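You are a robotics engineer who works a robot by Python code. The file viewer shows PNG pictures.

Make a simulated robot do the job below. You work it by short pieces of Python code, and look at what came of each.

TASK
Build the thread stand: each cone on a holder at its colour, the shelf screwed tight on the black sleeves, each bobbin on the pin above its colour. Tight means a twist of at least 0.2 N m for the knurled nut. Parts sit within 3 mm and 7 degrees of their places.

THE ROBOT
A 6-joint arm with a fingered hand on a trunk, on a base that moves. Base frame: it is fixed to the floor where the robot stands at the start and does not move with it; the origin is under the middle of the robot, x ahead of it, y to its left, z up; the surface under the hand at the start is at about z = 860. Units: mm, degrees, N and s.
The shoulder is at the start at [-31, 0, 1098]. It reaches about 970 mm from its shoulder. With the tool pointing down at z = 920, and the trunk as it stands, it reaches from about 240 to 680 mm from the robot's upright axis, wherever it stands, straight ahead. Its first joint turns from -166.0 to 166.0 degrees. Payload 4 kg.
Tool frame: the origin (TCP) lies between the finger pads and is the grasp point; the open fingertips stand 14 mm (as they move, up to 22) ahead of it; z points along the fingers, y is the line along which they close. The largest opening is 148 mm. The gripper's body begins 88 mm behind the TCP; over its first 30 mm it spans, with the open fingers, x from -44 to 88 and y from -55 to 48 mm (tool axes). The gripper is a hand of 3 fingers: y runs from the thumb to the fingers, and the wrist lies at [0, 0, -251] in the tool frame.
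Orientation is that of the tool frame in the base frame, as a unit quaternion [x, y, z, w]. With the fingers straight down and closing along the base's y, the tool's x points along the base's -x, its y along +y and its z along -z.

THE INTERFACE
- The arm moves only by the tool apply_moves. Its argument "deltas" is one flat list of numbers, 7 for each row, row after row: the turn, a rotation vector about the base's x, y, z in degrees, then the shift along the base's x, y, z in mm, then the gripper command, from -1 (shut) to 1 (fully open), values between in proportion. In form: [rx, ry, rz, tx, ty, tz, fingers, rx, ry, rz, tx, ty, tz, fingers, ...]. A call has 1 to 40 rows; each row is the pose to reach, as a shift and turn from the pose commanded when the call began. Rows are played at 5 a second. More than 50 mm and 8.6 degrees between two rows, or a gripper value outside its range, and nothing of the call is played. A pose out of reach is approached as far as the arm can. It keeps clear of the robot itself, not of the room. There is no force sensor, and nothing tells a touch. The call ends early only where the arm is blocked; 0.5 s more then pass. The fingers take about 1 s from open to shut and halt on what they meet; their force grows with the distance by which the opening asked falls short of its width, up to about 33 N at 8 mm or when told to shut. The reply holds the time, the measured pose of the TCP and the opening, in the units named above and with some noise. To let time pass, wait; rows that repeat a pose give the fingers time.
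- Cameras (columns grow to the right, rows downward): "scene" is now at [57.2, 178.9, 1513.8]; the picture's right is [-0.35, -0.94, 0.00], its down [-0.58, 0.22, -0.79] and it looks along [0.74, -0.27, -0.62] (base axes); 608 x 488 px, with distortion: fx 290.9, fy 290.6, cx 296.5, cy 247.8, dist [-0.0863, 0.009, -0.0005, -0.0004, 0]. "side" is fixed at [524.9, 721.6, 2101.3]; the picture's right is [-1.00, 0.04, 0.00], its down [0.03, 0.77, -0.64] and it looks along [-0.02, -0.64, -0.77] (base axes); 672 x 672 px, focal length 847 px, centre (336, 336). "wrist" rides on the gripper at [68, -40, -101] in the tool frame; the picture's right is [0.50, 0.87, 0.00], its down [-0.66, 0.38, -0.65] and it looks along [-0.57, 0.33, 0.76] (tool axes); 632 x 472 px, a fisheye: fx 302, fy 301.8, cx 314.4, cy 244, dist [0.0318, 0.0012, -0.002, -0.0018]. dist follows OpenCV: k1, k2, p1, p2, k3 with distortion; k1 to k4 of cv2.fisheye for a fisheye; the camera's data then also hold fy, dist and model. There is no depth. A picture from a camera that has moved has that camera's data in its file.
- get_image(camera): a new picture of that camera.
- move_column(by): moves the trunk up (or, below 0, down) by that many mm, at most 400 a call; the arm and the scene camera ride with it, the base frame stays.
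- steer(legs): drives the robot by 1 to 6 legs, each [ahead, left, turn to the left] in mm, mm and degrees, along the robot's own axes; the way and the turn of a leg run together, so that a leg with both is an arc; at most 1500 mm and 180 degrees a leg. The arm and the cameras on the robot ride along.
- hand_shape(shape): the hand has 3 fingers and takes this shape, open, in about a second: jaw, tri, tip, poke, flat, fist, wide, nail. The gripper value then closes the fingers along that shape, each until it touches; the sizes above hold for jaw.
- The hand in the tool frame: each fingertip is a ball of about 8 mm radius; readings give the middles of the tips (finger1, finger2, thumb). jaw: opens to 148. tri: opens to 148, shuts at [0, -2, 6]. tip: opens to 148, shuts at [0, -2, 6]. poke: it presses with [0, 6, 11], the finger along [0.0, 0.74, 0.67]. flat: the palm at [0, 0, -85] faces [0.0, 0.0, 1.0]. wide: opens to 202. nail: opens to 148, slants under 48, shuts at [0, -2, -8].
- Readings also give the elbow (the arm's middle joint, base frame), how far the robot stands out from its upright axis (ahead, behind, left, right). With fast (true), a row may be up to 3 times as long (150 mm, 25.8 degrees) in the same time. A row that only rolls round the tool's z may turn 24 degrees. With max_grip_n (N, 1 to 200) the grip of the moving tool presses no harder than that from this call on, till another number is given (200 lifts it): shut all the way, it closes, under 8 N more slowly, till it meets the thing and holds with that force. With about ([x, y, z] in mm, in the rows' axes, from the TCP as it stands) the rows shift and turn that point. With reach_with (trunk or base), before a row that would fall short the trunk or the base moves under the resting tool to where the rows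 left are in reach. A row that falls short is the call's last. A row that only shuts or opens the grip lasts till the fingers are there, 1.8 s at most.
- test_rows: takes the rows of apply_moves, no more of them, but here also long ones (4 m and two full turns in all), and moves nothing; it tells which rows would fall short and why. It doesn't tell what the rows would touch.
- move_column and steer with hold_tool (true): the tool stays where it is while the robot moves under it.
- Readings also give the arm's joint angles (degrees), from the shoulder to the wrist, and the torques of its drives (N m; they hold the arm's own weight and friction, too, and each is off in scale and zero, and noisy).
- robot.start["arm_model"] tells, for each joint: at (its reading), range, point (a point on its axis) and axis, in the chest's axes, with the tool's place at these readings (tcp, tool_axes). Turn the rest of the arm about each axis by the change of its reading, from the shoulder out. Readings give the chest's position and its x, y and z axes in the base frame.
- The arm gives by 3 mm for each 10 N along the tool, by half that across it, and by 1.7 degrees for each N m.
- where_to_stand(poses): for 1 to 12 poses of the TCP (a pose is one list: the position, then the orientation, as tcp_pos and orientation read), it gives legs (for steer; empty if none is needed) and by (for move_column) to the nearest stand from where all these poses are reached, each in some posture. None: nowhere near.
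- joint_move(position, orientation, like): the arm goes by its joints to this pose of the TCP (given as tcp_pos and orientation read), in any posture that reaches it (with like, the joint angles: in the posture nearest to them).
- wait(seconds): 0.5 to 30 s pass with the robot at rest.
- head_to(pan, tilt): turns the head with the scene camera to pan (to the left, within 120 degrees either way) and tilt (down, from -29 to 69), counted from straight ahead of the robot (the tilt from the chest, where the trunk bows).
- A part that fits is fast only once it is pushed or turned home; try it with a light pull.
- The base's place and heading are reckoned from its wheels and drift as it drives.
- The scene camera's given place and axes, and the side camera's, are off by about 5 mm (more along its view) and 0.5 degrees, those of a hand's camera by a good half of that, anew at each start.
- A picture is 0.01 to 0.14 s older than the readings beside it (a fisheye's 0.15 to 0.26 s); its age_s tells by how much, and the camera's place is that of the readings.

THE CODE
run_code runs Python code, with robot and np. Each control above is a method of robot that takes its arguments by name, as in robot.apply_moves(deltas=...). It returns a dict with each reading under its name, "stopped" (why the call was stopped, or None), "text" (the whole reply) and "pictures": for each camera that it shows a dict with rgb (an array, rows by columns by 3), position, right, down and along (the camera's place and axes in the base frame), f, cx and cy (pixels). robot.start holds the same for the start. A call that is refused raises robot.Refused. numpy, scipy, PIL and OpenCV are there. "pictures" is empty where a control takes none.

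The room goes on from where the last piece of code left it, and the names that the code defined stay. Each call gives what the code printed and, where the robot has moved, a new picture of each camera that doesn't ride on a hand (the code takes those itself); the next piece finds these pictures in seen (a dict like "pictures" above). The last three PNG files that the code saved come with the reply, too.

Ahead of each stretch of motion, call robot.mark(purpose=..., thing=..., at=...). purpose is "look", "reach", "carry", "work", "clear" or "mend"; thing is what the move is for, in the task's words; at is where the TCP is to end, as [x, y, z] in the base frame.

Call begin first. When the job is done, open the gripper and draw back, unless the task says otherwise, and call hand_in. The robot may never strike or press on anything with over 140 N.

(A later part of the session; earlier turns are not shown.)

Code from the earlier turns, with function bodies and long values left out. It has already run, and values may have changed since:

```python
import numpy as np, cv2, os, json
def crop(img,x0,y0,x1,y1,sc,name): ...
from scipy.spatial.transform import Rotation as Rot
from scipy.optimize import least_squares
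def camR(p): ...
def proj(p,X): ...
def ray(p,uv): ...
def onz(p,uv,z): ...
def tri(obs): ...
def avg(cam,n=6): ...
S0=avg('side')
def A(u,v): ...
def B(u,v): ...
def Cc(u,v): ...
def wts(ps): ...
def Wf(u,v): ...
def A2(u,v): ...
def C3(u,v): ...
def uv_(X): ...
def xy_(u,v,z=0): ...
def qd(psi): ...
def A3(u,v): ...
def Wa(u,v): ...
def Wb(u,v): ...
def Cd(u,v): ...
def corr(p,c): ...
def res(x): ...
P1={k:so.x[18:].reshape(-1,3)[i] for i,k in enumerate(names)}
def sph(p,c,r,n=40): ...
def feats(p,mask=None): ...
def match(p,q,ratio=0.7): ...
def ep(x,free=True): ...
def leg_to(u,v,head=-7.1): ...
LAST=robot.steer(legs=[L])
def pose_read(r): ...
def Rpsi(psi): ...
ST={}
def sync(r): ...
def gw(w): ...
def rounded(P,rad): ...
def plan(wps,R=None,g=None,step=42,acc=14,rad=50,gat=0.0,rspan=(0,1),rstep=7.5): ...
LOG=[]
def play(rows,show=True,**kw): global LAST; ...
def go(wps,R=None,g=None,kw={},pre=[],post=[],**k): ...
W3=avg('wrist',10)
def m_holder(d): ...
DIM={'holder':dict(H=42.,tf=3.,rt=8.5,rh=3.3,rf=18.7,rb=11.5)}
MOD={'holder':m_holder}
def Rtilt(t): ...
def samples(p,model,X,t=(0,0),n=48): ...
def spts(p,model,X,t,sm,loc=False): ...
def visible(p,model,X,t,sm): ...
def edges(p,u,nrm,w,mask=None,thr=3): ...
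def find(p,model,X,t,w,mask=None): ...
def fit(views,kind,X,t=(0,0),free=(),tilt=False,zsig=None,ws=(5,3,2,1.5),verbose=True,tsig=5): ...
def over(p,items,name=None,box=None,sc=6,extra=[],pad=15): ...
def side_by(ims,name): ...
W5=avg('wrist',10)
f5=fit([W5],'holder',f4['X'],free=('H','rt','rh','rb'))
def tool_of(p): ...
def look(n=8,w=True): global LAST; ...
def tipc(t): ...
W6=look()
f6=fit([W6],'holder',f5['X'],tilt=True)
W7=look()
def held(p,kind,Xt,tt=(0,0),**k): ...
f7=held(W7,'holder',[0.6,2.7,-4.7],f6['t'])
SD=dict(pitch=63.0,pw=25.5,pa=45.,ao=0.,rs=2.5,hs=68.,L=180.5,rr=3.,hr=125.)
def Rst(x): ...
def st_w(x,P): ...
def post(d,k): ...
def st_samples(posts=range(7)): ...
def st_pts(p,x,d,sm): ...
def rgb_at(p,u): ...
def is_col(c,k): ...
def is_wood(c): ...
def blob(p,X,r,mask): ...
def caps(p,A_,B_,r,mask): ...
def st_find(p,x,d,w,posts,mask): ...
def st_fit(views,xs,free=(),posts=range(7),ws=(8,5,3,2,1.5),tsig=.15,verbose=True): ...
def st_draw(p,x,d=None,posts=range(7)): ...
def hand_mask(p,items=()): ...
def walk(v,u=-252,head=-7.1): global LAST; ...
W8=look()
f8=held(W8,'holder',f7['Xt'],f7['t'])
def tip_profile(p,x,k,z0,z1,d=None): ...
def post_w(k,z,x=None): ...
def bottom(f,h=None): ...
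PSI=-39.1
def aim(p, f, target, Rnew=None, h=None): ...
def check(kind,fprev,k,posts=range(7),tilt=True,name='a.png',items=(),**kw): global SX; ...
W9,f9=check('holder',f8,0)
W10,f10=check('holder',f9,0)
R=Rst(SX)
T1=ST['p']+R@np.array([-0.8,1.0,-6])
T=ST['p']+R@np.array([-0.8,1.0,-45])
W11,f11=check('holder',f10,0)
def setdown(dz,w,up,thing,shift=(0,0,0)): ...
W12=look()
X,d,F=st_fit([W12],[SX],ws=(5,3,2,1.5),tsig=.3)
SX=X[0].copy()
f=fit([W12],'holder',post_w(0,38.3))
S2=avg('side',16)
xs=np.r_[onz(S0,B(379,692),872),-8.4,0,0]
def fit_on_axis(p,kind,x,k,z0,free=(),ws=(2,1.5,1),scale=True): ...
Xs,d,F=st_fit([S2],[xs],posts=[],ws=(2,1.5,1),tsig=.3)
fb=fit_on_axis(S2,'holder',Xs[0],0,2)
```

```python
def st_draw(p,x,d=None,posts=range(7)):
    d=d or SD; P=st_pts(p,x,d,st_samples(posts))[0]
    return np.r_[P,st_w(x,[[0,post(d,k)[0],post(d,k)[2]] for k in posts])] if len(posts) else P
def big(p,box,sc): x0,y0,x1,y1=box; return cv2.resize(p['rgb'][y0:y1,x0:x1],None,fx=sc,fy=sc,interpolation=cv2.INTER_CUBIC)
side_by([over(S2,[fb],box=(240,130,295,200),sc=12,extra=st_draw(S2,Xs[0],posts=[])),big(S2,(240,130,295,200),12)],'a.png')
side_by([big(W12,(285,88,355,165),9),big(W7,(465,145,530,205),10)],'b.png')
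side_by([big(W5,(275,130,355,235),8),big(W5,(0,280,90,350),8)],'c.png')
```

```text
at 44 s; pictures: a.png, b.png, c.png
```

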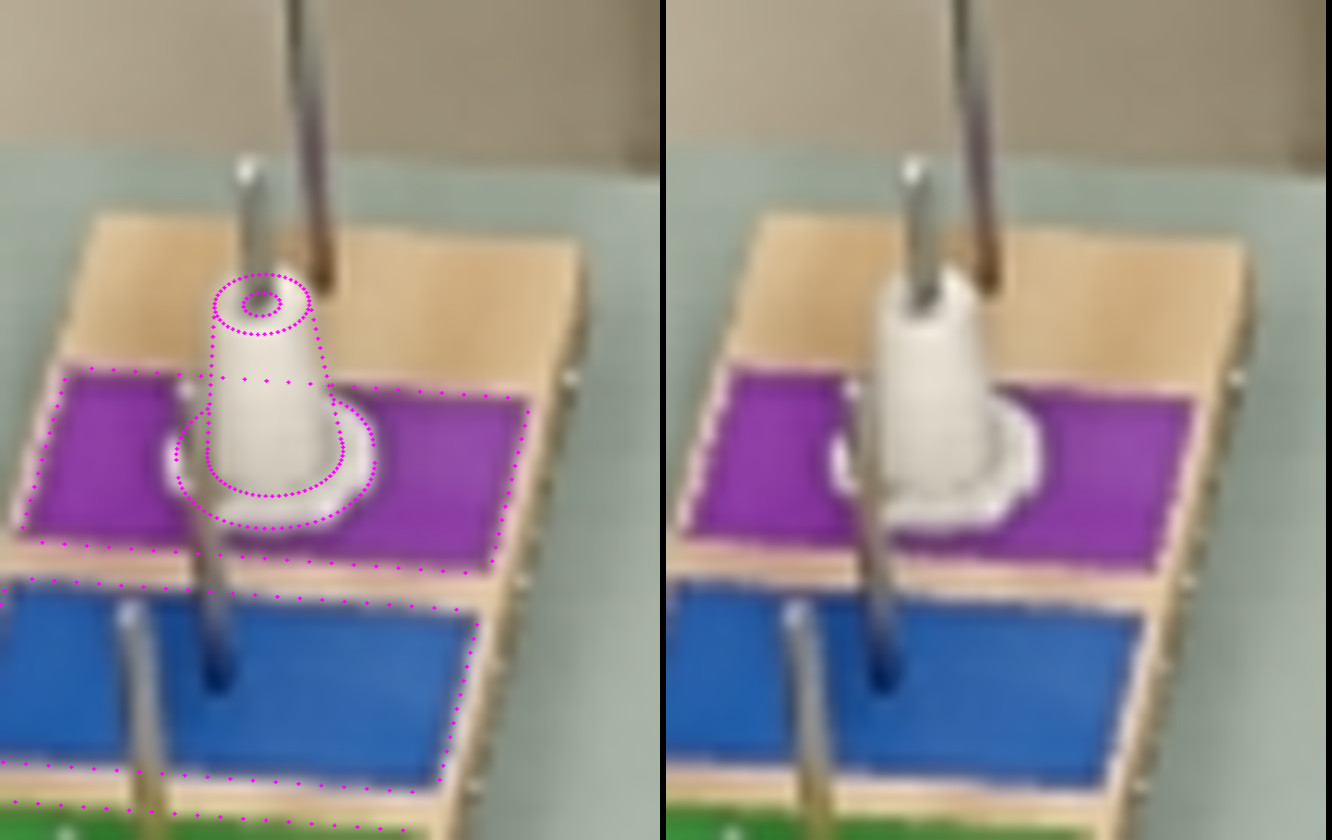

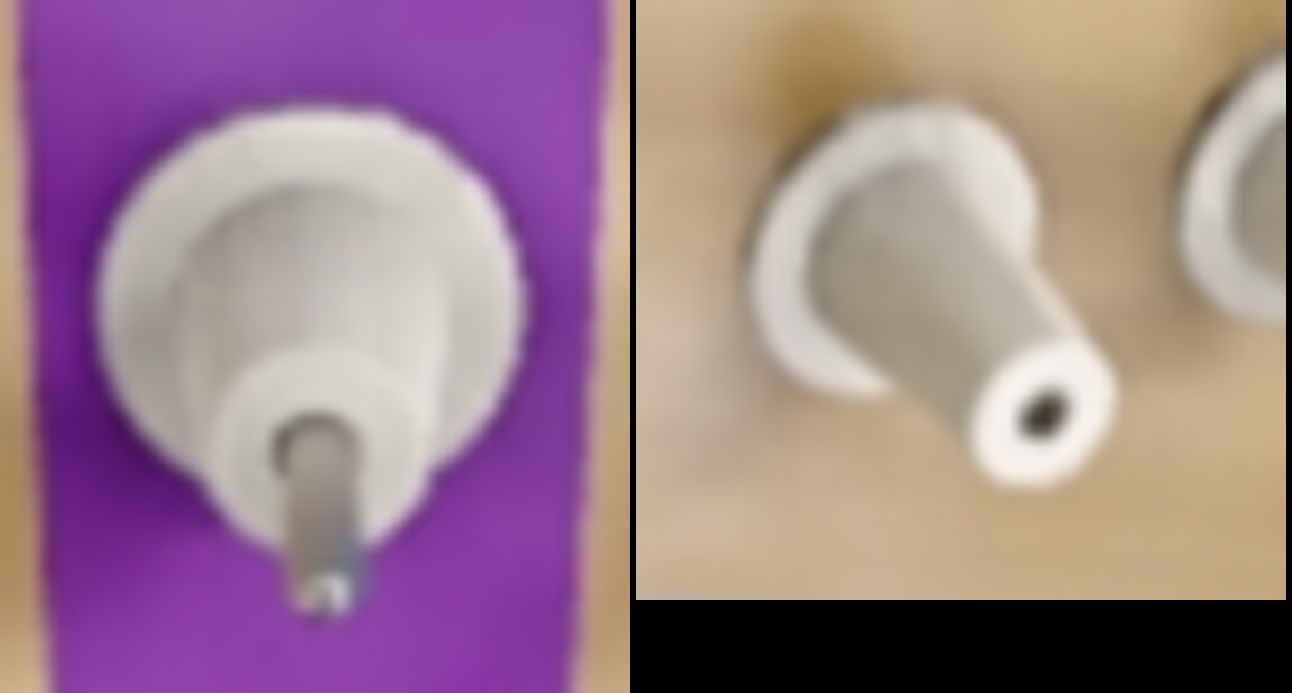

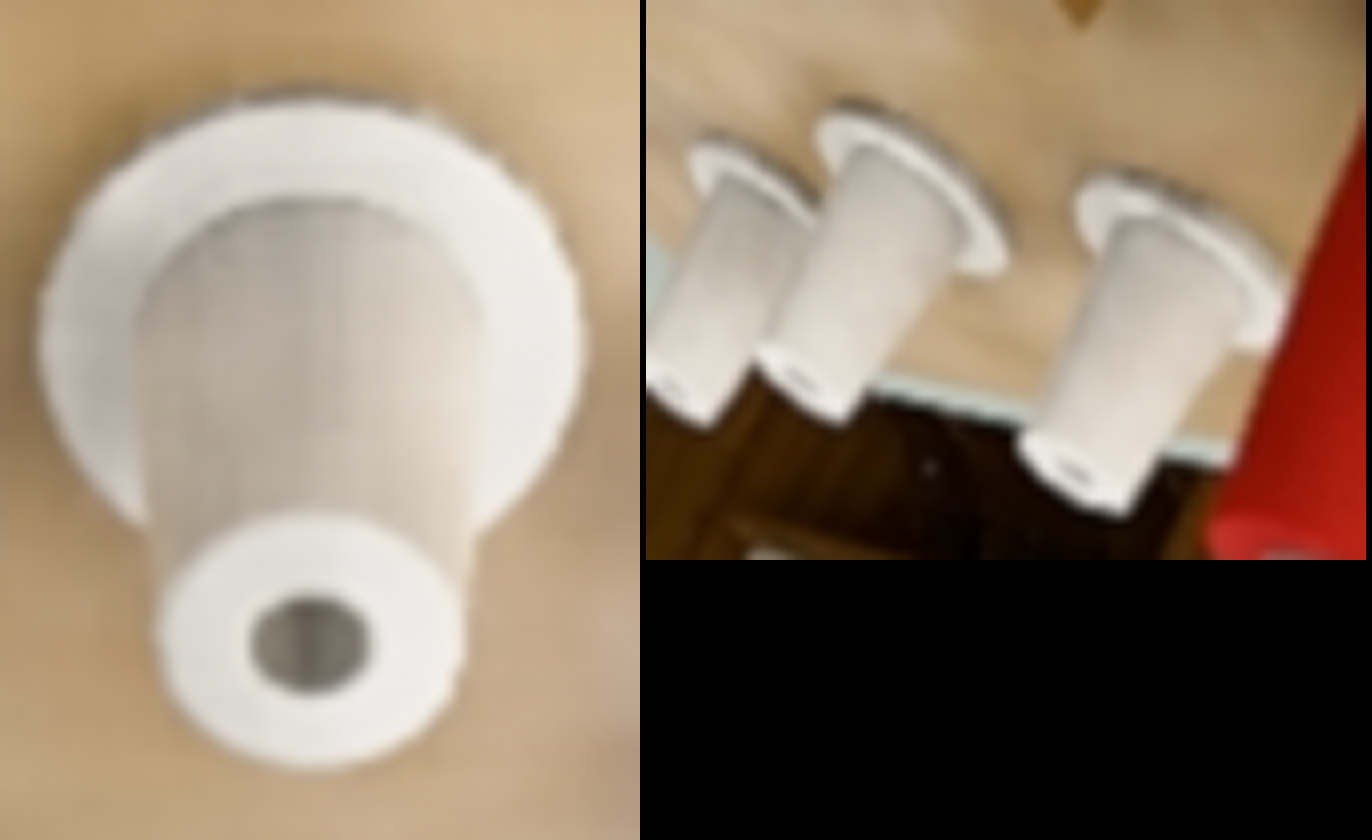

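```python
def m_holder(d):
    H,tf=d['H'],d['tf']
    return [(0,d['rt']),(0,d['rh']),(-H+tf,d['rf']),(-H+tf,d['rb'])],[(-H+tf,0,d['rb'],d['rt'])],[(-H+tf,0,d['rb'],d['rt']),(-H,-H+tf,d['rf'],d['rf'])]
MOD['holder']=m_holder; DIM['holder'].update(rf=19.,H=40.,tf=3.)
g5=fit([W5],'holder',f5['X'],free=('H','rt','rh','rb'))
g3=fit([W3],'holder',f5['X'],free=('H','rt','rh','rb'))
DIM['holder'].update(g5['d'])
fa=fit_on_axis(W12,'holder',SX,0,0)
for p,f in ((W6,f6),(W7,f7),(W8,f8),(W9,f9),(W10,f10),(W11,f11)):
    g=held(p,'holder',p['Rt'].inv().apply(f['X']-p['T']),f['t'])
    if p in (W9,) if False else any(p is q for q in (W9,W10,W11)):
        X,d,F=st_fit([p],[SX],ws=(5,3,2,1.5),tsig=.3,verbose=False); print('   rel',Rst(X[0]).T@(bottom(g)-post_w(0,0,X[0])))
for k,uv in [('h1',(1011,372)),('h2',(1097,355)),('h3',(1159,377))]:
    f=fit([W7],'holder',onz(W7,Wf(*uv),910)); P1[k]=f['X']
```

```text
holder X [616.28 135.95 911.11] t [-0.  0.] {'H': 39.19, 'rt': 8.83, 'rh': 3.41, 'rb': 12.44} n 180 med 0.13 sd [0.11 0.03 0.18 0.   0.  ]
holder X [615.73 135.71 912.63] t [-0.  0.] {'H': 39.07, 'rt': 8.86, 'rh': 3.24, 'rb': 12.43} n 177 med 0.12 sd [0.16 0.03 0.32 0.   0.  ]
holder on axis: z,scale,a,b [ 3.35  1.02 -0.   -0.13]
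holder X [617.98 137.19 912.23] t [-1.01  0.66] {} n 128 med 0.14 sd [0.15 0.03 0.18 0.11 0.15]
 in tool [ 0.69  2.63 -4.77] tips (array([0.58, 2.72]), np.float64(14.464622876924032), np.float64(5.033333333333332))
holder X [ 642.03 -478.95 1066.56] t [-0.91  0.45] {} n 115 med 0.21 sd [0.17 0.04 0.21 0.15 0.15]
 in tool [ 0.78  2.89 -4.98] tips (array([0.08, 2.4 ]), np.float64(14.112502112986423), np.float64(5.166666666666667))
holder X [ 578.1  -866.72 1066.58] t [-0.32 -0.02] {} n 119 med 0.22 sd [0.17 0.04 0.21 0.14 0.16]
 in tool [ 0.67  2.27 -5.15] tips (array([0.1 , 1.56]), np.float64(14.46512844285257), np.float64(5.1000000000000005))
holder X [ 635.23 -797.45  995.28] t [-0.12  2.14] {} n 119 med 0.28 sd [0.17 0.04 0.21 0.16 0.19]
 in tool [ 1.65  1.57 -6.52] tips (array([-0.04,  1.48]), np.float64(14.37955891368288), np.float64(5.1000000000000005))
   rel [-1.53  1.29 76.81]
holder X [ 634.16 -799.98  969.12] t [2.38 3.05] {} n 120 med 0.28 sd [0.17 0.05 0.2  0.14 0.19]
 in tool [ 1.8   1.3  -6.94] tips (array([0.28, 1.68]), np.float64(14.580386772691849), np.float64(4.966666666666666))
   rel [-4.04  0.49 50.22]
holder X [ 635.61 -798.72  922.97] t [-0.44 -0.24] {} n 121 med 0.16 sd [0.17 0.04 0.22 0.12 0.16]
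 in tool [ 1.29  2.22 -5.33] tips (array([0.07, 1.55]), np.float64(14.448272349584347), np.float64(5.0))
   rel [-0.46 -0.23  3.22]
holder X [ 723.54 -288.44  910.61] t [ 0. -0.] {} n 174 med 0.09 sd [0.32 0.36 0.55 0.   0.  ]
holder X [ 715.91 -229.66  910.9 ] t [ 0. -0.] {} n 179 med 0.14 sd [0.34 0.52 0.61 0.   0.  ]
holder X [ 731.92 -170.69  910.58] t [ 0. -0.] {} n 177 med 0.16 sd [0.4  0.71 0.65 0.   0.  ]
at 44 s; pictures: none, as the robot has not moved
```

```python
def fmask(p):
    c=cv2.GaussianBlur(p['rgb'],(0,0),.6).astype(float); r,g,b=c[...,0],c[...,1],c[...,2]
    m=((b>r*1.25)&(g>r*1.12)&(b<g*1.65))&hand_mask(p)
    m=cv2.morphologyEx(m.astype(np.uint8),cv2.MORPH_OPEN,np.ones((3,3),np.uint8))
    return cv2.dilate(m,cv2.getStructuringElement(cv2.MORPH_ELLIPSE,(5,5)))>0
def held(p,kind,Xt,tt=(0,0),**k):
    p['mask']=fmask(p)
    f=fit([p],kind,p['T']+p['Rt'].apply(Xt),t=tt,tilt=True,**k); f['Xt']=p['Rt'].inv().apply(f['X']-p['T']); c=tipc(p['tips']); print(' in tool',f['Xt'],'tips',c[0],round(c[1],1)); return f
for p,f in ((W6,f6),(W7,f7),(W8,f8),(W9,f9),(W10,f10),(W11,f11)):
    g=held(p,'holder',[.6,2.2,-5],(0,0),ws=(3,2,1.5))
OFF=W12['T']-ST['p']; print(OFF)
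robot.mark(purpose='reach',thing='holder',at=[508,-143,907])
T=np.array([507.5,-143,945])-OFF
r=go([T+[15,-60,85],T+[0,0,30],T],g=gw(44),rad=60)
def spot(kind,X,name='a.png',pad=45,**k):
    p=look(); p['mask']=fmask(p); f=fit([p],kind,X,**k); print(' rel tool',f['X']-p['T']); over(p,[f],name,pad=pad); return p,f
p,f=spot('holder',[507.5,-143,911],ws=(8,5,3,2,1.5))
```

```text
holder X [618.26 137.19 911.84] t [-1.    0.85] {} n 101 med 0.16 sd [0.22 0.03 0.29 0.11 0.19]
 in tool [ 0.46  2.8  -4.37] tips [0.58 2.72] 14.5
holder X [ 642.39 -479.01 1066.06] t [-0.5  0.7] {} n 85 med 0.24 sd [0.27 0.04 0.35 0.15 0.22]
 in tool [ 0.45  3.07 -4.47] tips [0.08 2.4 ] 14.1
holder X [ 578.12 -866.74 1066.52] t [0.12 0.03] {} n 89 med 0.22 sd [0.29 0.05 0.36 0.17 0.23]
 in tool [ 0.64  2.27 -5.09] tips [0.1  1.56] 14.5
holder X [ 636.88 -797.63  993.2 ] t [-0.36  0.31] {} n 91 med 0.26 sd [0.27 0.05 0.35 0.18 0.22]
 in tool [ 0.26  2.47 -4.44] tips [-0.04  1.48] 14.4
holder X [ 636.46 -800.32  966.21] t [1.48 1.17] {} n 92 med 0.27 sd [0.32 0.06 0.43 0.14 0.29]
 in tool [-0.2   2.5  -4.03] tips [0.28 1.68] 14.6
holder X [ 635.6  -798.72  922.93] t [-0.45 -0.28] {} n 85 med 0.16 sd [0.29 0.05 0.39 0.14 0.23]
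 in tool [ 1.3   2.22 -5.29] tips [0.07 1.55] 14.4
[3.65 1.89 1.9 ]
t 48.7 tcp [507.7, -142.9, 943.6] cmd [ 503.85 -144.89  943.1 ] w 44.9 q [0.333, 0.943, -0.002, 0.0] J [-45.6, 53.0, 0.0, 64.9, -3.9, 59.2, -10.6] tq [-2.0, -20.93, 0.87, -4.25, 0.02, 0.06, -0.03]
holder X [ 505.19 -143.47  914.9 ] t [ 0. -0.] {} n 86 med 0.38 sd [0.24 0.08 0.49 0.   0.  ]
 rel tool [ -3.92  -0.12 -29.02]
at 49 s; pictures: scene, side, a.png
```

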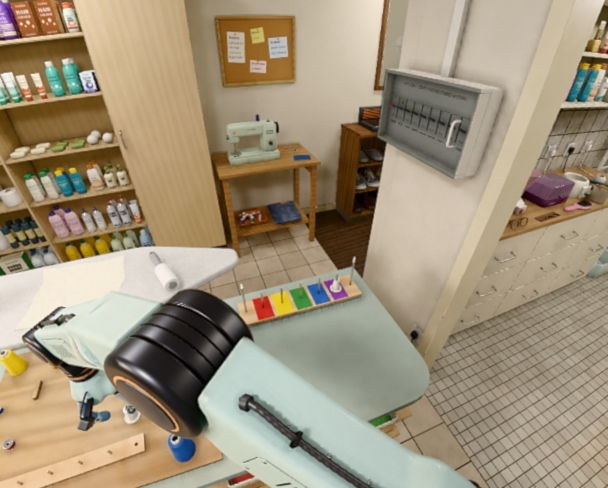

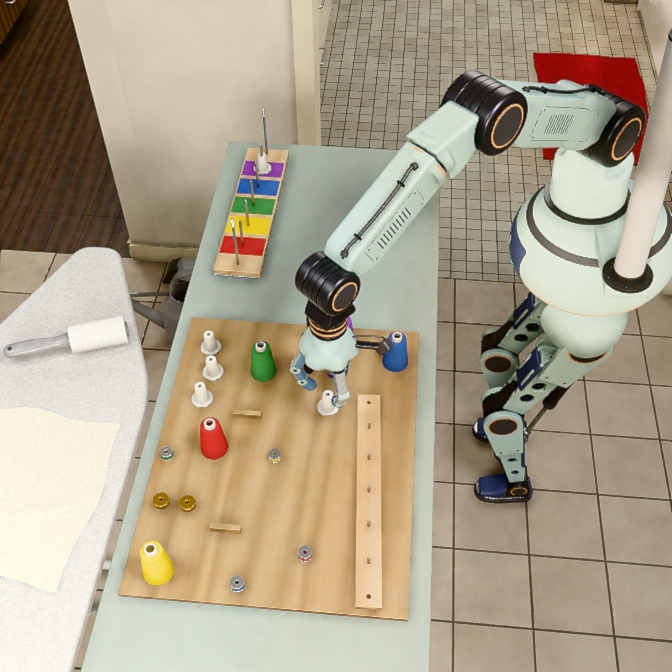

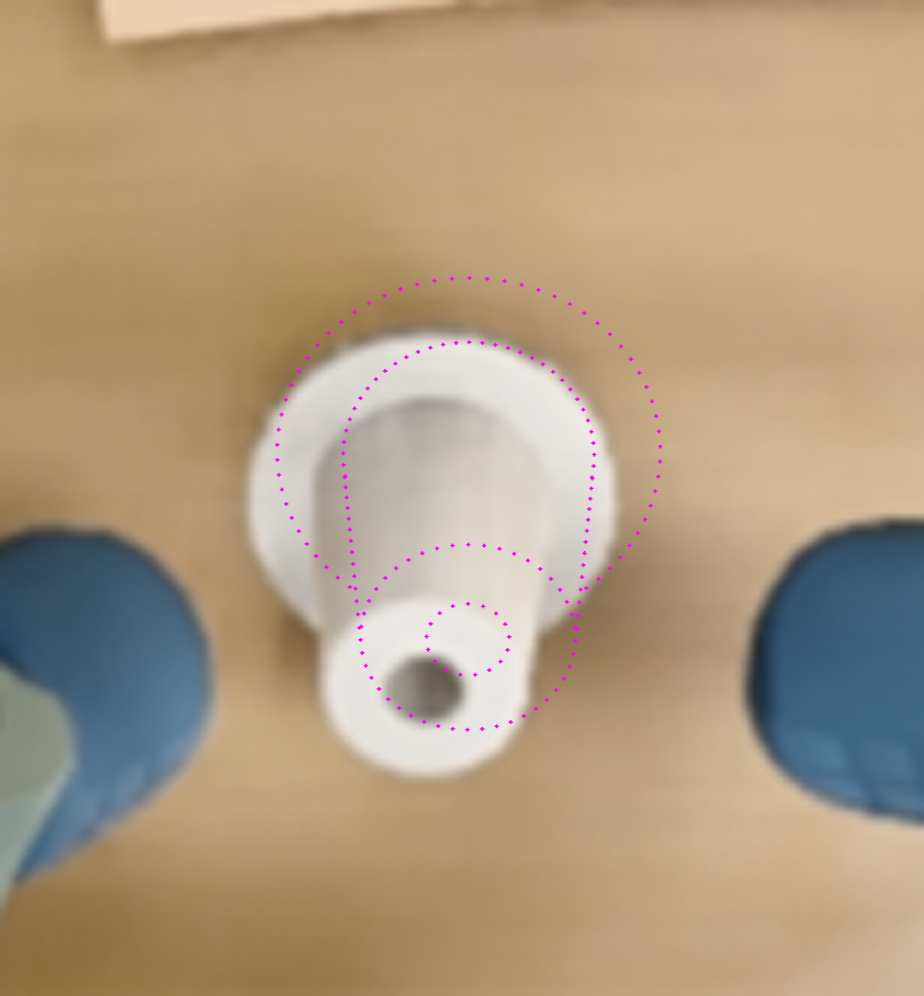

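```python
def coarse(p,kind,X,t=(0,0),rng=14,st=1.0):
    mo=MOD[kind](DIM[kind]); X=np.array(X,float); sm=samples(p,mo,X,t); sm=sm[visible(p,mo,X,t,sm)]; P,T=spts(p,mo,X,t,sm)
    u=proj(p,P); tg=proj(p,P+T*.1)-u; n=np.c_[-tg[:,1],tg[:,0]]; n/=np.linalg.norm(n,axis=1)[:,None]+1e-12
    im=cv2.GaussianBlur(p['rgb'].astype(np.float32),(0,0),1.2); gx=cv2.Sobel(im,-1,1,0)/8; gy=cv2.Sobel(im,-1,0,1)/8
    if p.get('mask') is not None: gx[p['mask']]=0; gy[p['mask']]=0
    best=(-1,None); Hh,Ww=im.shape[:2]
    for dx in np.arange(-rng,rng+.1,st):
        for dy in np.arange(-rng,rng+.1,st):
            v=proj(p,P+[dx,dy,0]).round().astype(int); x=np.clip(v[:,0],0,Ww-1); y=np.clip(v[:,1],0,Hh-1)
            g=np.linalg.norm(gx[y,x]*n[:,:1]+gy[y,x]*n[:,1:],axis=1); s_=np.mean(np.sqrt(np.minimum(g,30)))
            if s_>best[0]: best=(s_,X+[dx,dy,0])
    return best[1]
def spot(kind,X,name='a.png',pad=45,p=None,rng=14,**k):
    if p is None: p=look()
    p['mask']=fmask(p); k.setdefault('ws',(3,2,1.5)); f=fit([p],kind,coarse(p,kind,X,rng=rng),**k); print(' rel tool',f['X']-p['T']); over(p,[f],name,pad=pad); return p,f
p,f=spot('holder',[507.5,-143,911],p=p)
```

```text
holder X [ 511.84 -148.32  910.87] t [-0. -0.] {} n 177 med 0.13 sd [0.09 0.03 0.18 0.   0.  ]
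 rel tool [  2.73  -4.98 -33.04]
at 49 s; pictures: a.png
```

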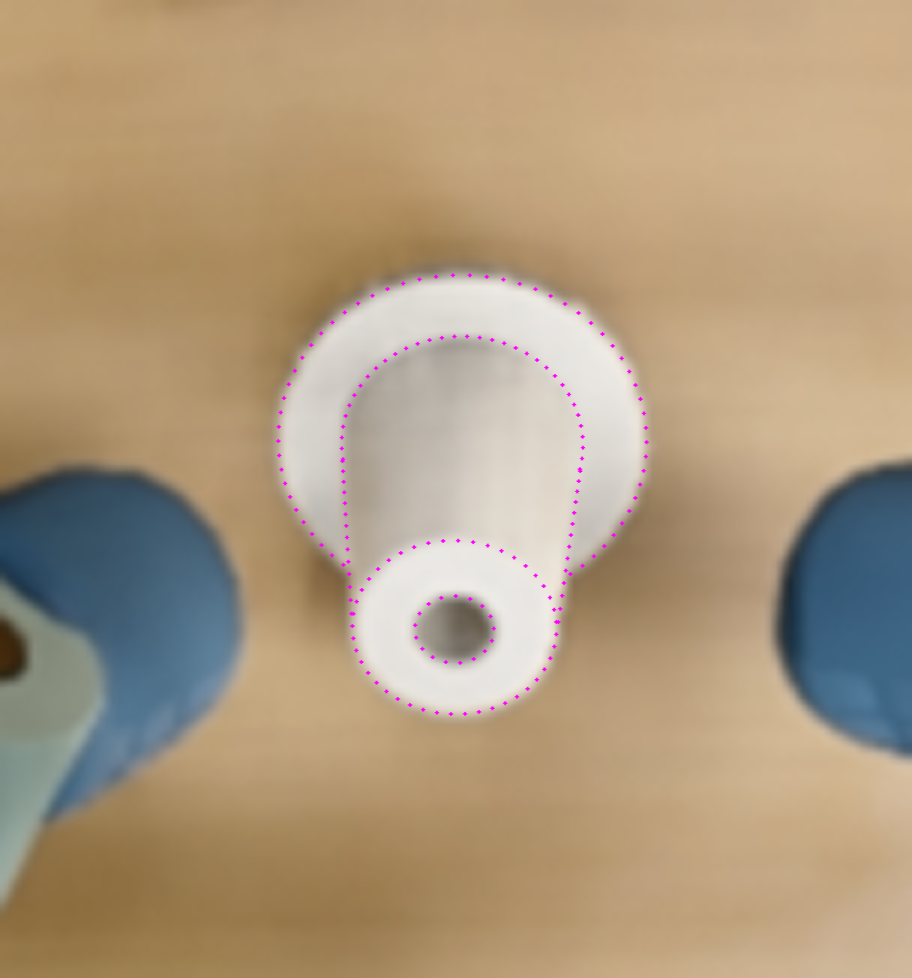

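```python
def grasp(p,f,zt,force,off=(0.4,2.0),step=14):
    d=f['X']-p['Rt'].apply([off[0],off[1],zt])-p['T']; T=ST['p']+d
    rows=plan([T+[0,0,-d[2]*.55],T],rad=8,step=step,acc=6); rows.append(np.r_[rows[-1][:6],-1])
    r=play(rows,max_grip_n=force); print(' tips',r['fingertips'],tipc(r['fingertips'])); return r
r=grasp(p,f,-4.5,10); OFF=p['T']-ST['p']*0-LOG[-2]['tcp_pos']*np.array([0,0,0]) if False else W12['T']-np.array([631.52,-802.63,1025.11])
def hover_T(k,zb,Xt,H):
    return post_w(k,zb+H)-ST['R'].apply(Xt)-OFF
robot.mark(purpose='carry',thing='holder',at=[float(x) for x in post_w(1,35)])
T=hover_T(1,80,[.4,2,-4.5],39.2)
r=go([[ST['p'][0],ST['p'][1],1040],[T[0],T[1],1040],T],rad=50)
p,f=check('holder',dict(Xt=np.array([.4,2,-4.5]),t=(0,0)),1,ws=(4,3,2,1.5))
```

```text
t 52.6 tcp [507.3, -152.0, 905.4] cmd [ 505.64 -151.68  905.56] w 14.0 q [0.333, 0.943, -0.002, 0.0] J [-44.8, 55.5, 0.0, 66.7, -4.1, 54.9, -11.1] tq [-2.72, -20.86, 0.93, -4.28, -0.07, 0.12, 0.03]
 tips [[12.2, 6.1, 6.7], [-14.5, 8.1, 5.2], [0.0, -12.8, 4.5]] (array([-1.56,  1.6 ]), np.float64(14.48054662502), np.float64(5.466666666666666))
t 57.3 tcp [642.3, -737.2, 993.5] cmd [ 639.33 -739.12  992.61] w 13.5 q [0.333, 0.943, -0.002, 0.0] J [9.8, 53.0, 0.0, 53.6, 0.6, 69.0, -68.2] tq [0.16, -21.2, 1.0, -4.46, -0.12, 0.09, -0.04]
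holder X [ 641.15 -736.39  998.2 ] t [ 0.45 -6.35] {} n 56 med 0.22 sd [0.77 0.13 0.87 0.24 0.71]
 in tool [ 2.87 -0.32 -4.97] tips [-1.4   3.51] 14.6
stand [[ 655.2  -675.56  879.44   -8.56   -0.07    0.22]] {} n 411 med 0.19 sd [0.05 0.03 0.09 0.02 0.05 0.06]
bottom rel post (a,b,z) [-0.89  1.58 79.7 ] lean deg (a,b) [-6.41 -1.49]
at 58 s; pictures: scene, side, a.png
```

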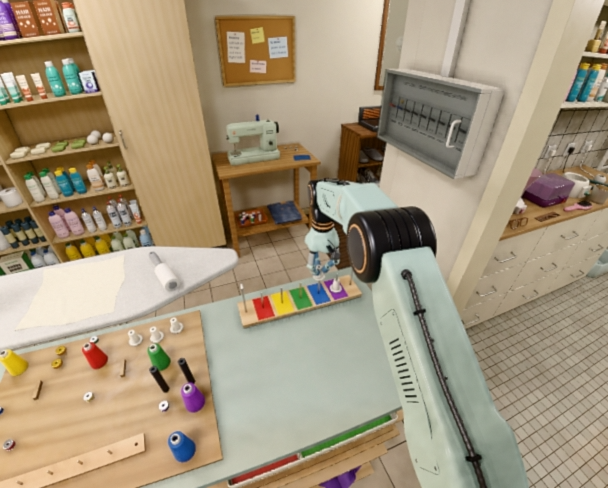

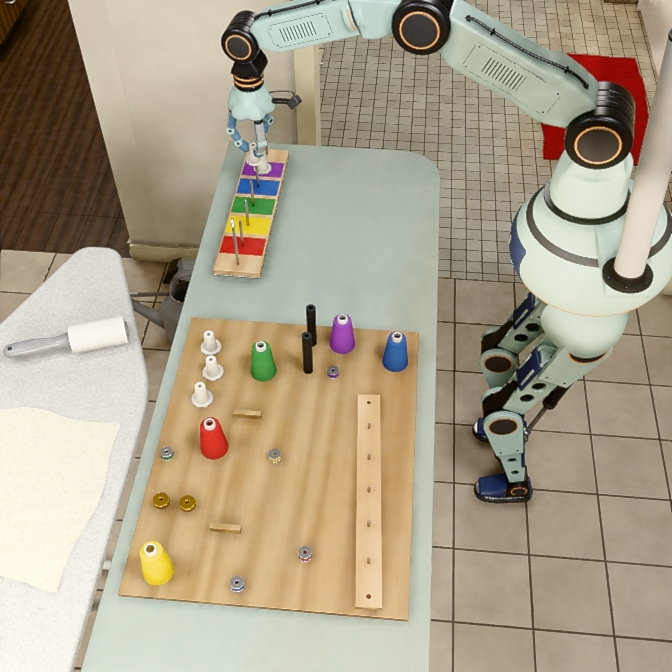

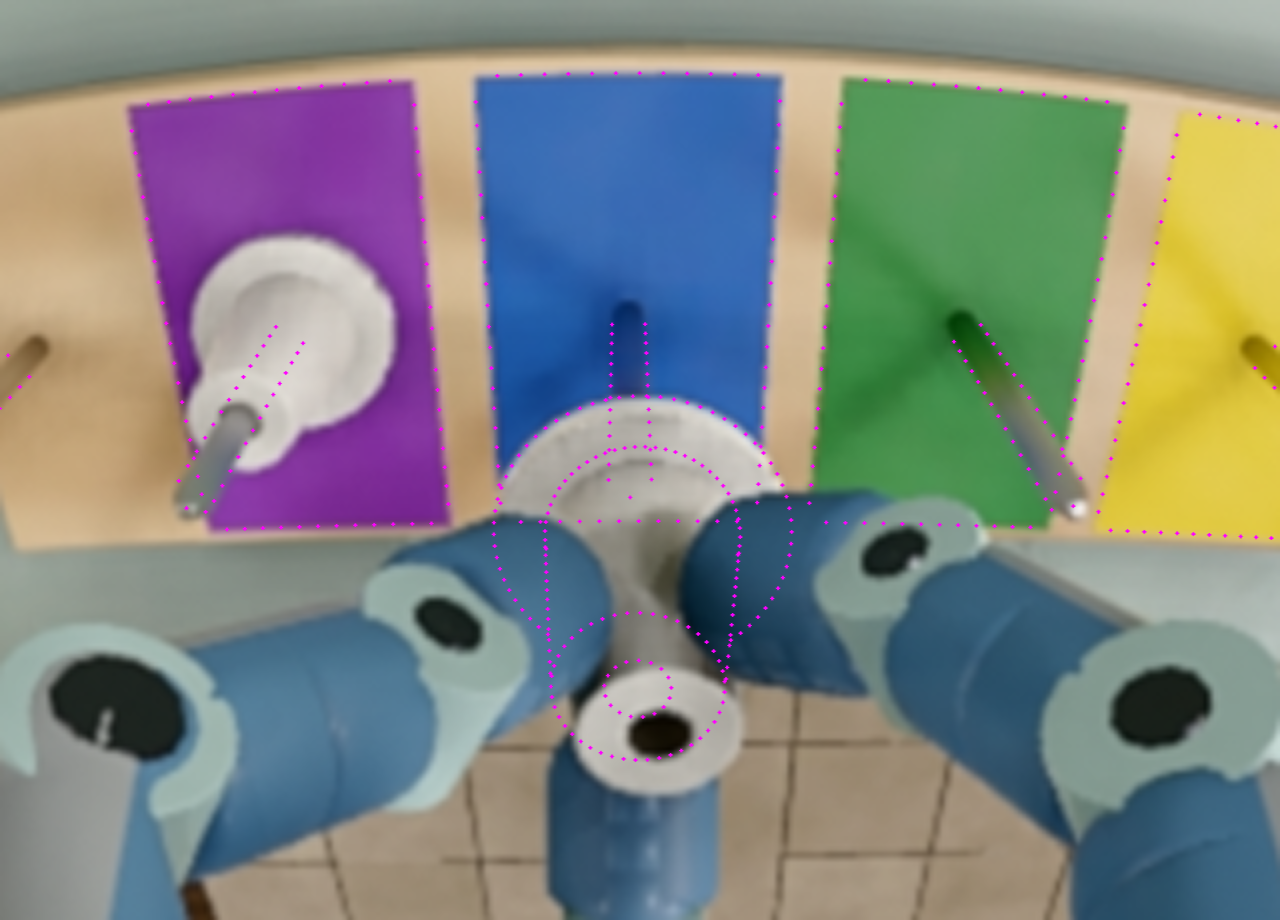

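```python
def grads(p):
    im=cv2.GaussianBlur(p['rgb'].astype(np.float32),(0,0),1.0); gx=cv2.Sobel(im,-1,1,0)/8; gy=cv2.Sobel(im,-1,0,1)/8
    if p.get('mask') is not None: gx[p['mask']]=0; gy[p['mask']]=0
    return gx,gy
def coarse_held(p,kind,Xt,rng=3.,tr=8,ts=1.5,zs=(0,)):
    mo=MOD[kind](DIM[kind]); c=tipc(p['tips']); piv=p['T']+p['Rt'].apply([c[0][0],c[0][1],5.5]); up=5.5-Xt[2]
    X=piv+[0,0,up]; sm=samples(p,mo,X,(0,0)); sm=sm[visible(p,mo,X,(0,0),sm)]; P,T=spts(p,mo,X,(0,0),sm)
    u=proj(p,P); tg=proj(p,P+T*.1)-u; n=np.c_[-tg[:,1],tg[:,0]]; n/=np.linalg.norm(n,axis=1)[:,None]+1e-12
    gx,gy=grads(p); Hh,Ww=gx.shape[:2]; out=[]
    D=np.array([(dx,dy,dz) for dx in np.arange(-rng,rng+.1,.6) for dy in np.arange(-rng,rng+.1,.6) for dz in zs])
    for tx in np.arange(-tr,tr+.1,ts):
        for ty in np.arange(-tr,tr+.1,ts):
            R=Rtilt((tx,ty)); Q=(P-piv)@R.T+piv; v=proj(p,(Q[None]+D[:,None]).reshape(-1,3)).round().astype(int).reshape(len(D),-1,2)
            x=np.clip(v[...,0],0,Ww-1); y=np.clip(v[...,1],0,Hh-1)
            g=np.linalg.norm(gx[y,x]*n[None,:,:1]+gy[y,x]*n[None,:,1:],axis=2); s_=np.mean(np.sqrt(np.minimum(g,30)),1); j=s_.argmax()
            out.append((s_[j],piv+R@[0,0,up]+D[j],(tx,ty)))
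    out.sort(key=lambda a:-a[0]); return out[0]
def held(p,kind,Xt,tt=None,ck={},**k):
    p['mask']=fmask(p); s_,X,t=coarse_held(p,kind,Xt,**ck); k.setdefault('ws',(2.5,2,1.5))
    f=fit([p],kind,X,t=t,tilt=True,**k); f['Xt']=p['Rt'].inv().apply(f['X']-p['T']); c=tipc(p['tips'])
    a=p['Rt'].inv().apply(f['X']-Rtilt(f['t'])[:,2]*(5.5-f['Xt'][2])-p['T'])
    print(' in tool',f['Xt'],'axis at tips',a[:2],'tips',c[0],round(c[1],1),'score',round(s_,2)); return f
def check(kind,fprev,k,posts=range(7),name='a.png',items=(),p=None,**kw):
    global SX
    if p is None: p=look()
    f=held(p,kind,fprev['Xt'],**kw); p['smask']=hand_mask(p,[f]+list(items))
    X,d,F=st_fit([p],[SX],posts=posts,ws=(8,5,3,2,1.5),tsig=.3); SX=X[0].copy()
    b=bottom(f); R=Rst(SX); e=R.T@(b-post_w(k,0)); ax=R.T@Rtilt(f['t'])[:,2]
    print('bottom rel post (a,b,z)',e,'lean deg (a,b)',np.degrees(ax[:2]))
    over(p,[f],name,box=(160,60,480,290),sc=4,extra=st_draw(p,SX,posts=posts)); return p,f
p,f=check('holder',dict(Xt=np.array([.4,2,-4.5])),1,p=p)
```

```text
holder X [ 645.78 -734.82 1000.2 ] t [-2.69  4.49] {} n 87 med 0.25 sd [0.26 0.05 0.34 0.16 0.27]
 in tool [ 0.25  3.8  -6.99] axis at tips [0.66 2.79] tips [-1.4   3.51] 14.6 score 2.73
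stand [[ 655.2  -675.56  879.43   -8.56   -0.07    0.23]] {} n 409 med 0.19 sd [0.05 0.03 0.09 0.02 0.05 0.07]
bottom rel post (a,b,z) [-3.55  0.59 81.63] lean deg (a,b) [3.82 3.23]
at 58 s; pictures: a.png
```

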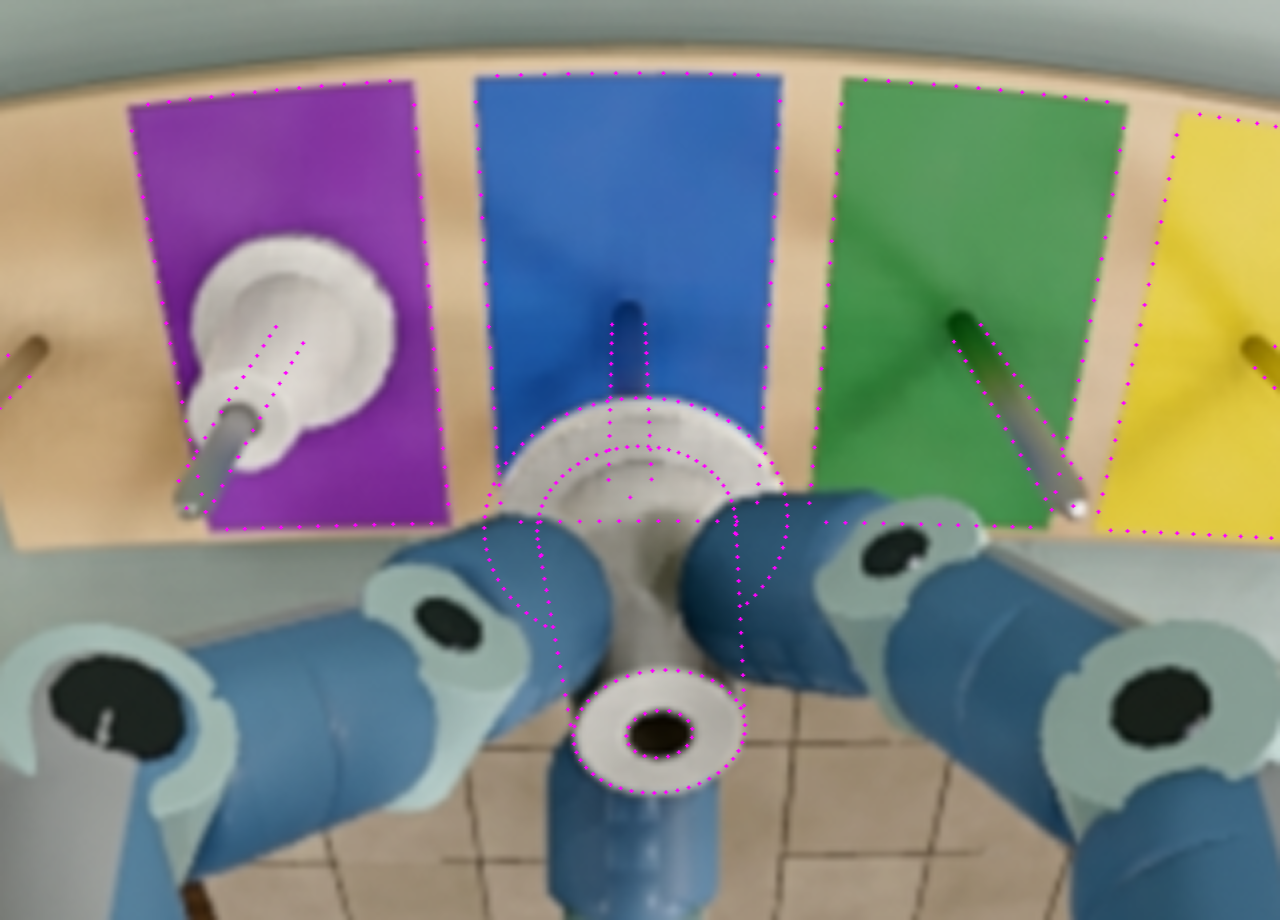

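```python
def m_holderh(d):
    H,tf=d['H0']+d['tf'],d['tf']
    return [(0,d['rt']),(0,d['rh']),(-H,d['rf'],'near'),(-H+tf,d['rf'],'far'),(-H+tf,d['rb'])],[],[(-H+tf,0,d['rb'],d['rt']),(-H,-H+tf,d['rf'],d['rf'])]
MOD['holderh']=m_holderh; DIM['holderh']=dict(DIM['holder'],H0=36.2,tf=4.,H=40.2)
for q in (W9,W10,p):
    g=held(q,'holderh',np.array([.4,2,-4.6]),free=('tf',),zsig=.3)
side_by([over(p,[g],box=(275,150,365,270),sc=7),big(p,(275,150,365,270),7)],'a.png')
```

```text
holderh X [ 636.73 -797.6   993.37] t [-0.3   0.31] {'tf': 3.83} n 95 med 0.13 sd [0.18 0.04 0.22 0.1  0.17]
 in tool [ 0.39  2.4  -4.62] axis at tips [0.42 2.36] tips [-0.04  1.48] 14.4 score 2.94
holderh X [ 635.97 -800.24  966.85] t [1.94 1.42] {'tf': 3.87} n 96 med 0.15 sd [0.19 0.05 0.25 0.11 0.19]
 in tool [ 0.24  2.25 -4.66] axis at tips [0.65 2.39] tips [0.28 1.68] 14.6 score 2.84
holderh X [ 647.6  -734.95  998.03] t [-2.19  2.35] {'tf': 3.78} n 95 med 0.13 sd [0.17 0.04 0.22 0.1  0.17]
 in tool [-1.24  4.85 -4.82] axis at tips [-1.15  4.32] tips [-1.4   3.51] 14.6 score 3.18
at 58 s; pictures: a.png
```

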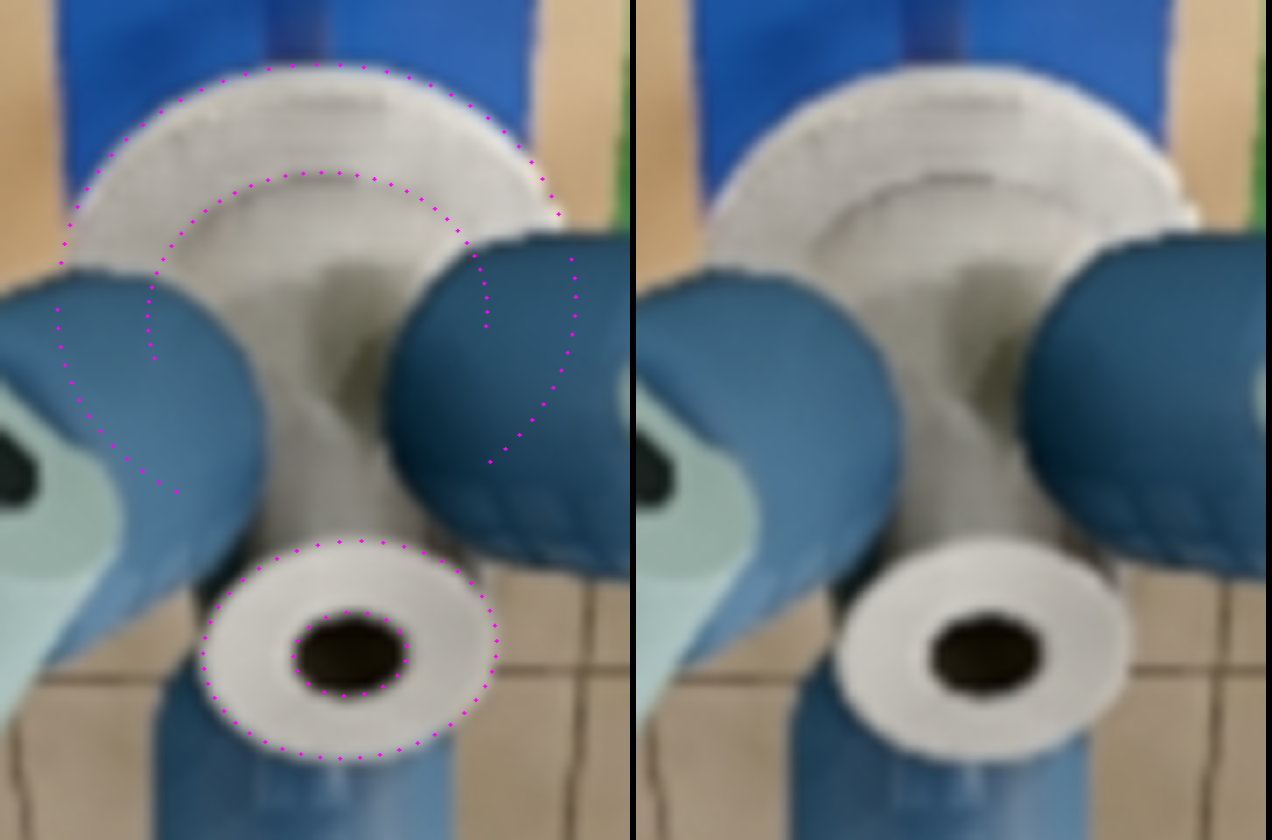

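```python
DIM['holderh'].update(tf=3.8,H=40.0); DIM['holder'].update(tf=3.8,H=40.0)
f=held(p,'holderh',np.array([.4,2,-4.6]),zsig=.3)
def upright(f,gain=1.0,lim=5):
    ax=Rtilt(f['t'])[:,2]; rv=np.cross(ax,Rst(SX)[:,2]*0+[0,0,1]); a=np.degrees(np.linalg.norm(rv))
    return Rot.from_rotvec(rv*gain*min(1,lim/max(a,1e-6)))*ST['R']
def insert(p,f,k,ztip,zend,gain=1.0,slow=6,fast=13,ab=(0,0)):
    Rn=upright(f,gain); sh=Rst(SX)@np.r_[ab,0]
    A0=aim(p,f,post_w(k,ztip+4)+sh,Rn); A1=aim(p,f,post_w(k,zend)+sh,Rn); p0=ST['p']
    rows=plan([A0],Rn,step=8,acc=8); rv=rows[-1][:3]; g=ST['g']; Lh=np.linalg.norm(A1-A0); e=(A1-A0)/Lh; s_=0; v=2.
    while s_<Lh-1e-6:
        v=min(v+2 if s_<14 else v+4,slow if s_<14 else fast,max(2.5,np.sqrt(2*3.5*(Lh-s_))*.75)); s_=min(Lh,s_+v); rows.append(np.r_[rv,A0+e*s_-p0,g])
    return play(rows)
r=insert(p,f,1,70,1.0)
pb,fb=check('holderh',f,1,zsig=2)
```

```text
holderh X [ 647.6  -734.95  998.02] t [-2.2   2.35] {} n 95 med 0.13 sd [0.17 0.04 0.21 0.1  0.16]
 in tool [-1.25  4.85 -4.82] axis at tips [-1.15  4.32] tips [-1.4   3.51] 14.6 score 3.19
t 60.3 tcp [641.1, -740.4, 916.5] cmd [ 637.75 -741.84  914.86] w 13.6 q [0.333, 0.942, 0.021, 0.014] J [10.9, 56.9, 0.0, 59.1, 3.9, 57.9, -71.1] tq [0.01, -19.52, 0.9, -3.61, -0.03, 0.02, -0.02]
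holderh X [ 644.12 -736.26  925.04] t [-0.28  0.03] {} n 86 med 0.14 sd [0.31 0.04 0.38 0.11 0.23]
 in tool [-1.01  4.74 -5.28] axis at tips [-0.9   4.15] tips [-1.07  3.25] 14.3 score 3.11
stand [[ 653.72 -674.6   883.25   -8.61   -0.06    0.2 ]] {} n 252 med 0.23 sd [0.04 0.04 0.06 0.02 0.04 0.05]
bottom rel post (a,b,z) [-0.24  0.39  1.69] lean deg (a,b) [-0.21  0.19]
at 61 s; pictures: scene, side, a.png
```

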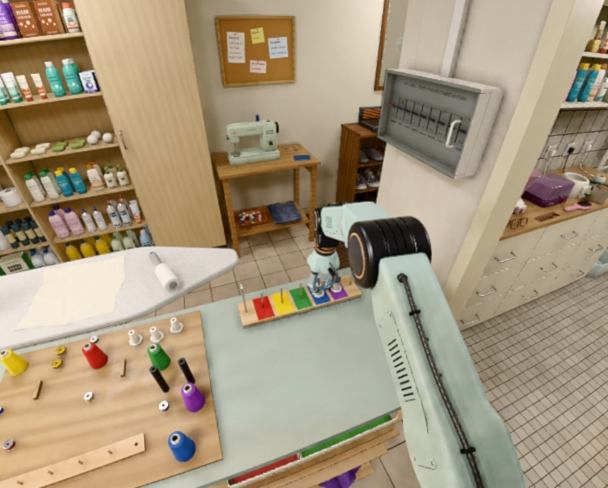

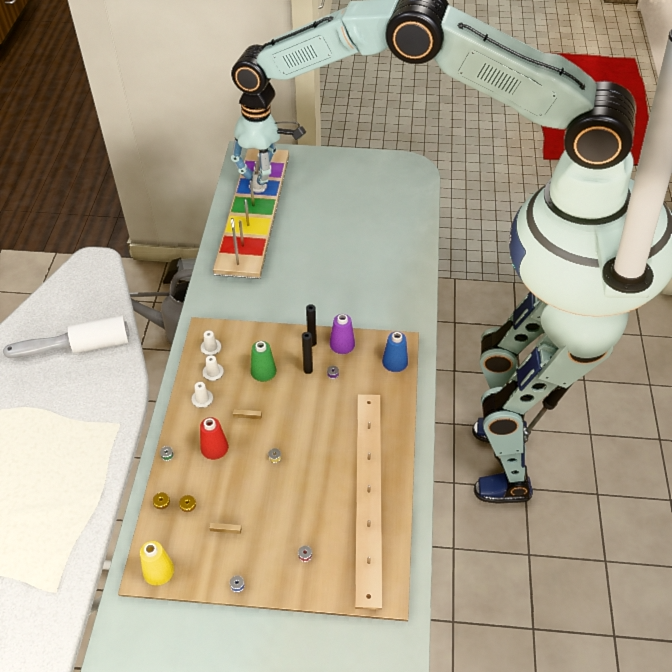

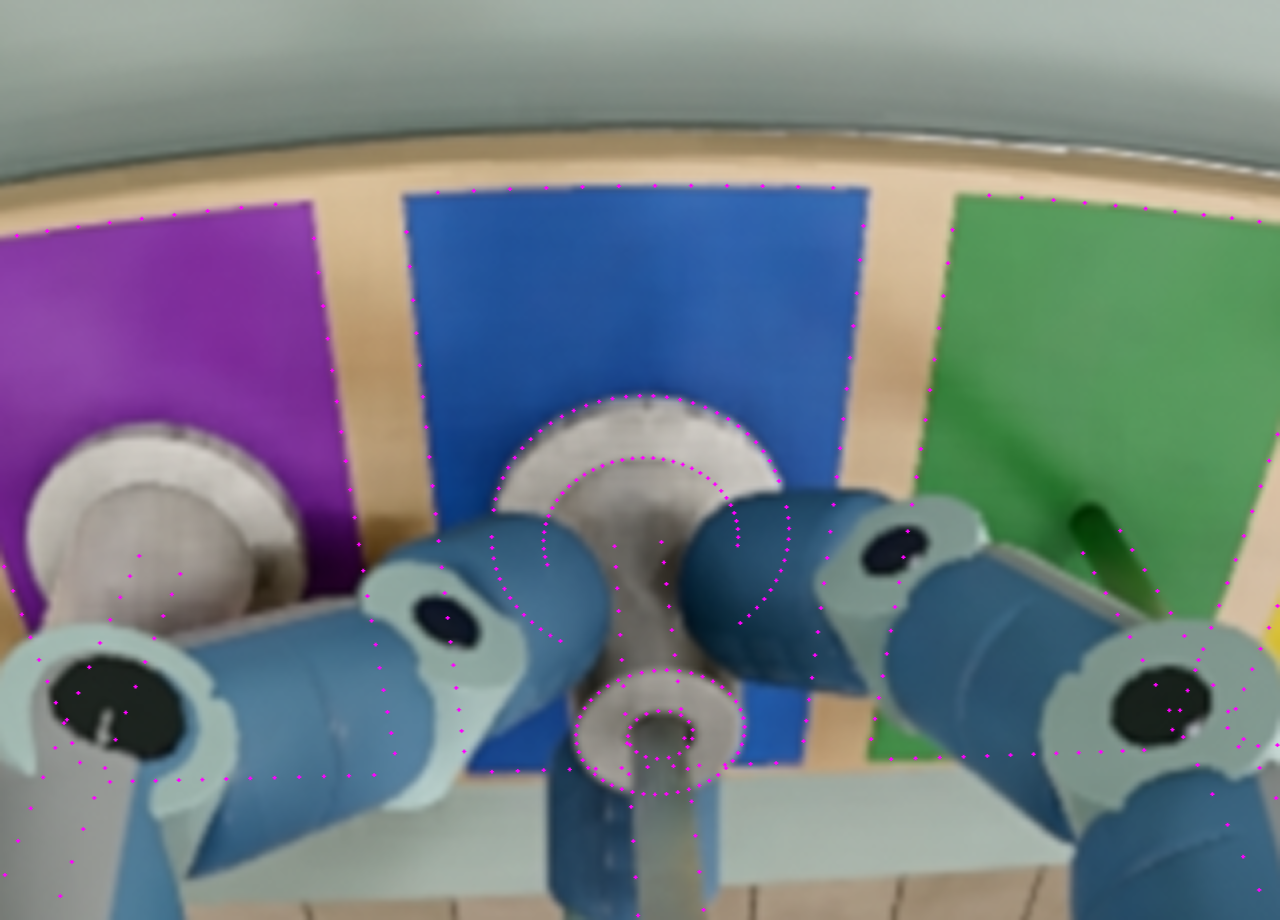

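```python
print(pb['T']-ST['p'])
def release(w,wps,thing,R=None,**k):
    robot.mark(purpose='clear',thing=thing,at=[float(x) for x in wps[-1]])
    g=gw(w); k.setdefault('step',35); k.setdefault('acc',10)
    rows=[np.r_[0,0,0,0,0,0,g]]+plan(wps,R,g=g,**k)
    return play(rows)
r=release(40,[ST['p']+[0,0,125]],'holder',R=Rpsi(PSI),rspan=(.45,1))
p=look(); p['smask']=hand_mask(p); X,d,F=st_fit([p],[SX],tsig=.3); SX=X[0].copy(); OFF=p['T']-ST['p']; print(OFF)
fa=fit_on_axis(p,'holder',SX,0,0); fa2=fit_on_axis(p,'holder',SX,1,0)
over(p,[fa,fa2],'a.png',box=(160,60,480,290),sc=4)
b=np.r_[LAST['robot x, y, heading'][:2],0]
for z in (880,905,995,1040,1080,1110):
    for az in (-20,20):
        e=Rot.from_euler('z',az-7,degrees=True).apply([1,0,0]); lo,hi=640,740
        for i in range(7):
            m=(lo+hi)/2; d=b+e*m+[0,0,z]-ST['p']-OFF
            t=robot.test_rows(deltas=[0,0,0,*map(float,d),float(ST['g'])])
            if 'every row' in t['text']: lo=m
            else: hi=m
        print(z,az,lo)
```

```text
[2.83 2.69 4.65]
t 63.9 tcp [641.2, -741.2, 1038.7] cmd [ 637.75 -741.84 1039.86] w 40.8 q [0.334, 0.943, 0.0, 0.001] J [10.2, 50.3, 0.0, 51.0, 0.9, 74.0, -68.5] tq [-0.78, -20.95, 0.87, -4.57, -0.08, 0.05, 0.07]
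stand [[ 653.6  -675.16  879.16   -8.58   -0.16    0.17]] {} n 491 med 0.18 sd [0.05 0.03 0.1  0.02 0.05 0.06]
[3.   2.55 0.82]
holder on axis: z,scale,a,b [ 2.16  1.03 -0.    0.41]
holder on axis: z,scale,a,b [ 1.99  1.02 -0.    0.4 ]
880 -20 718.125
880 20 718.90625
905 -20 719.6875
905 20 719.6875
995 -20 717.34375
995 20 715.0
1040 -20 709.53125
1040 20 707.96875
1080 -20 701.71875
1080 20 700.15625
1110 -20 693.90625
1110 20 693.125
at 64 s; pictures: scene, side, a.png
```

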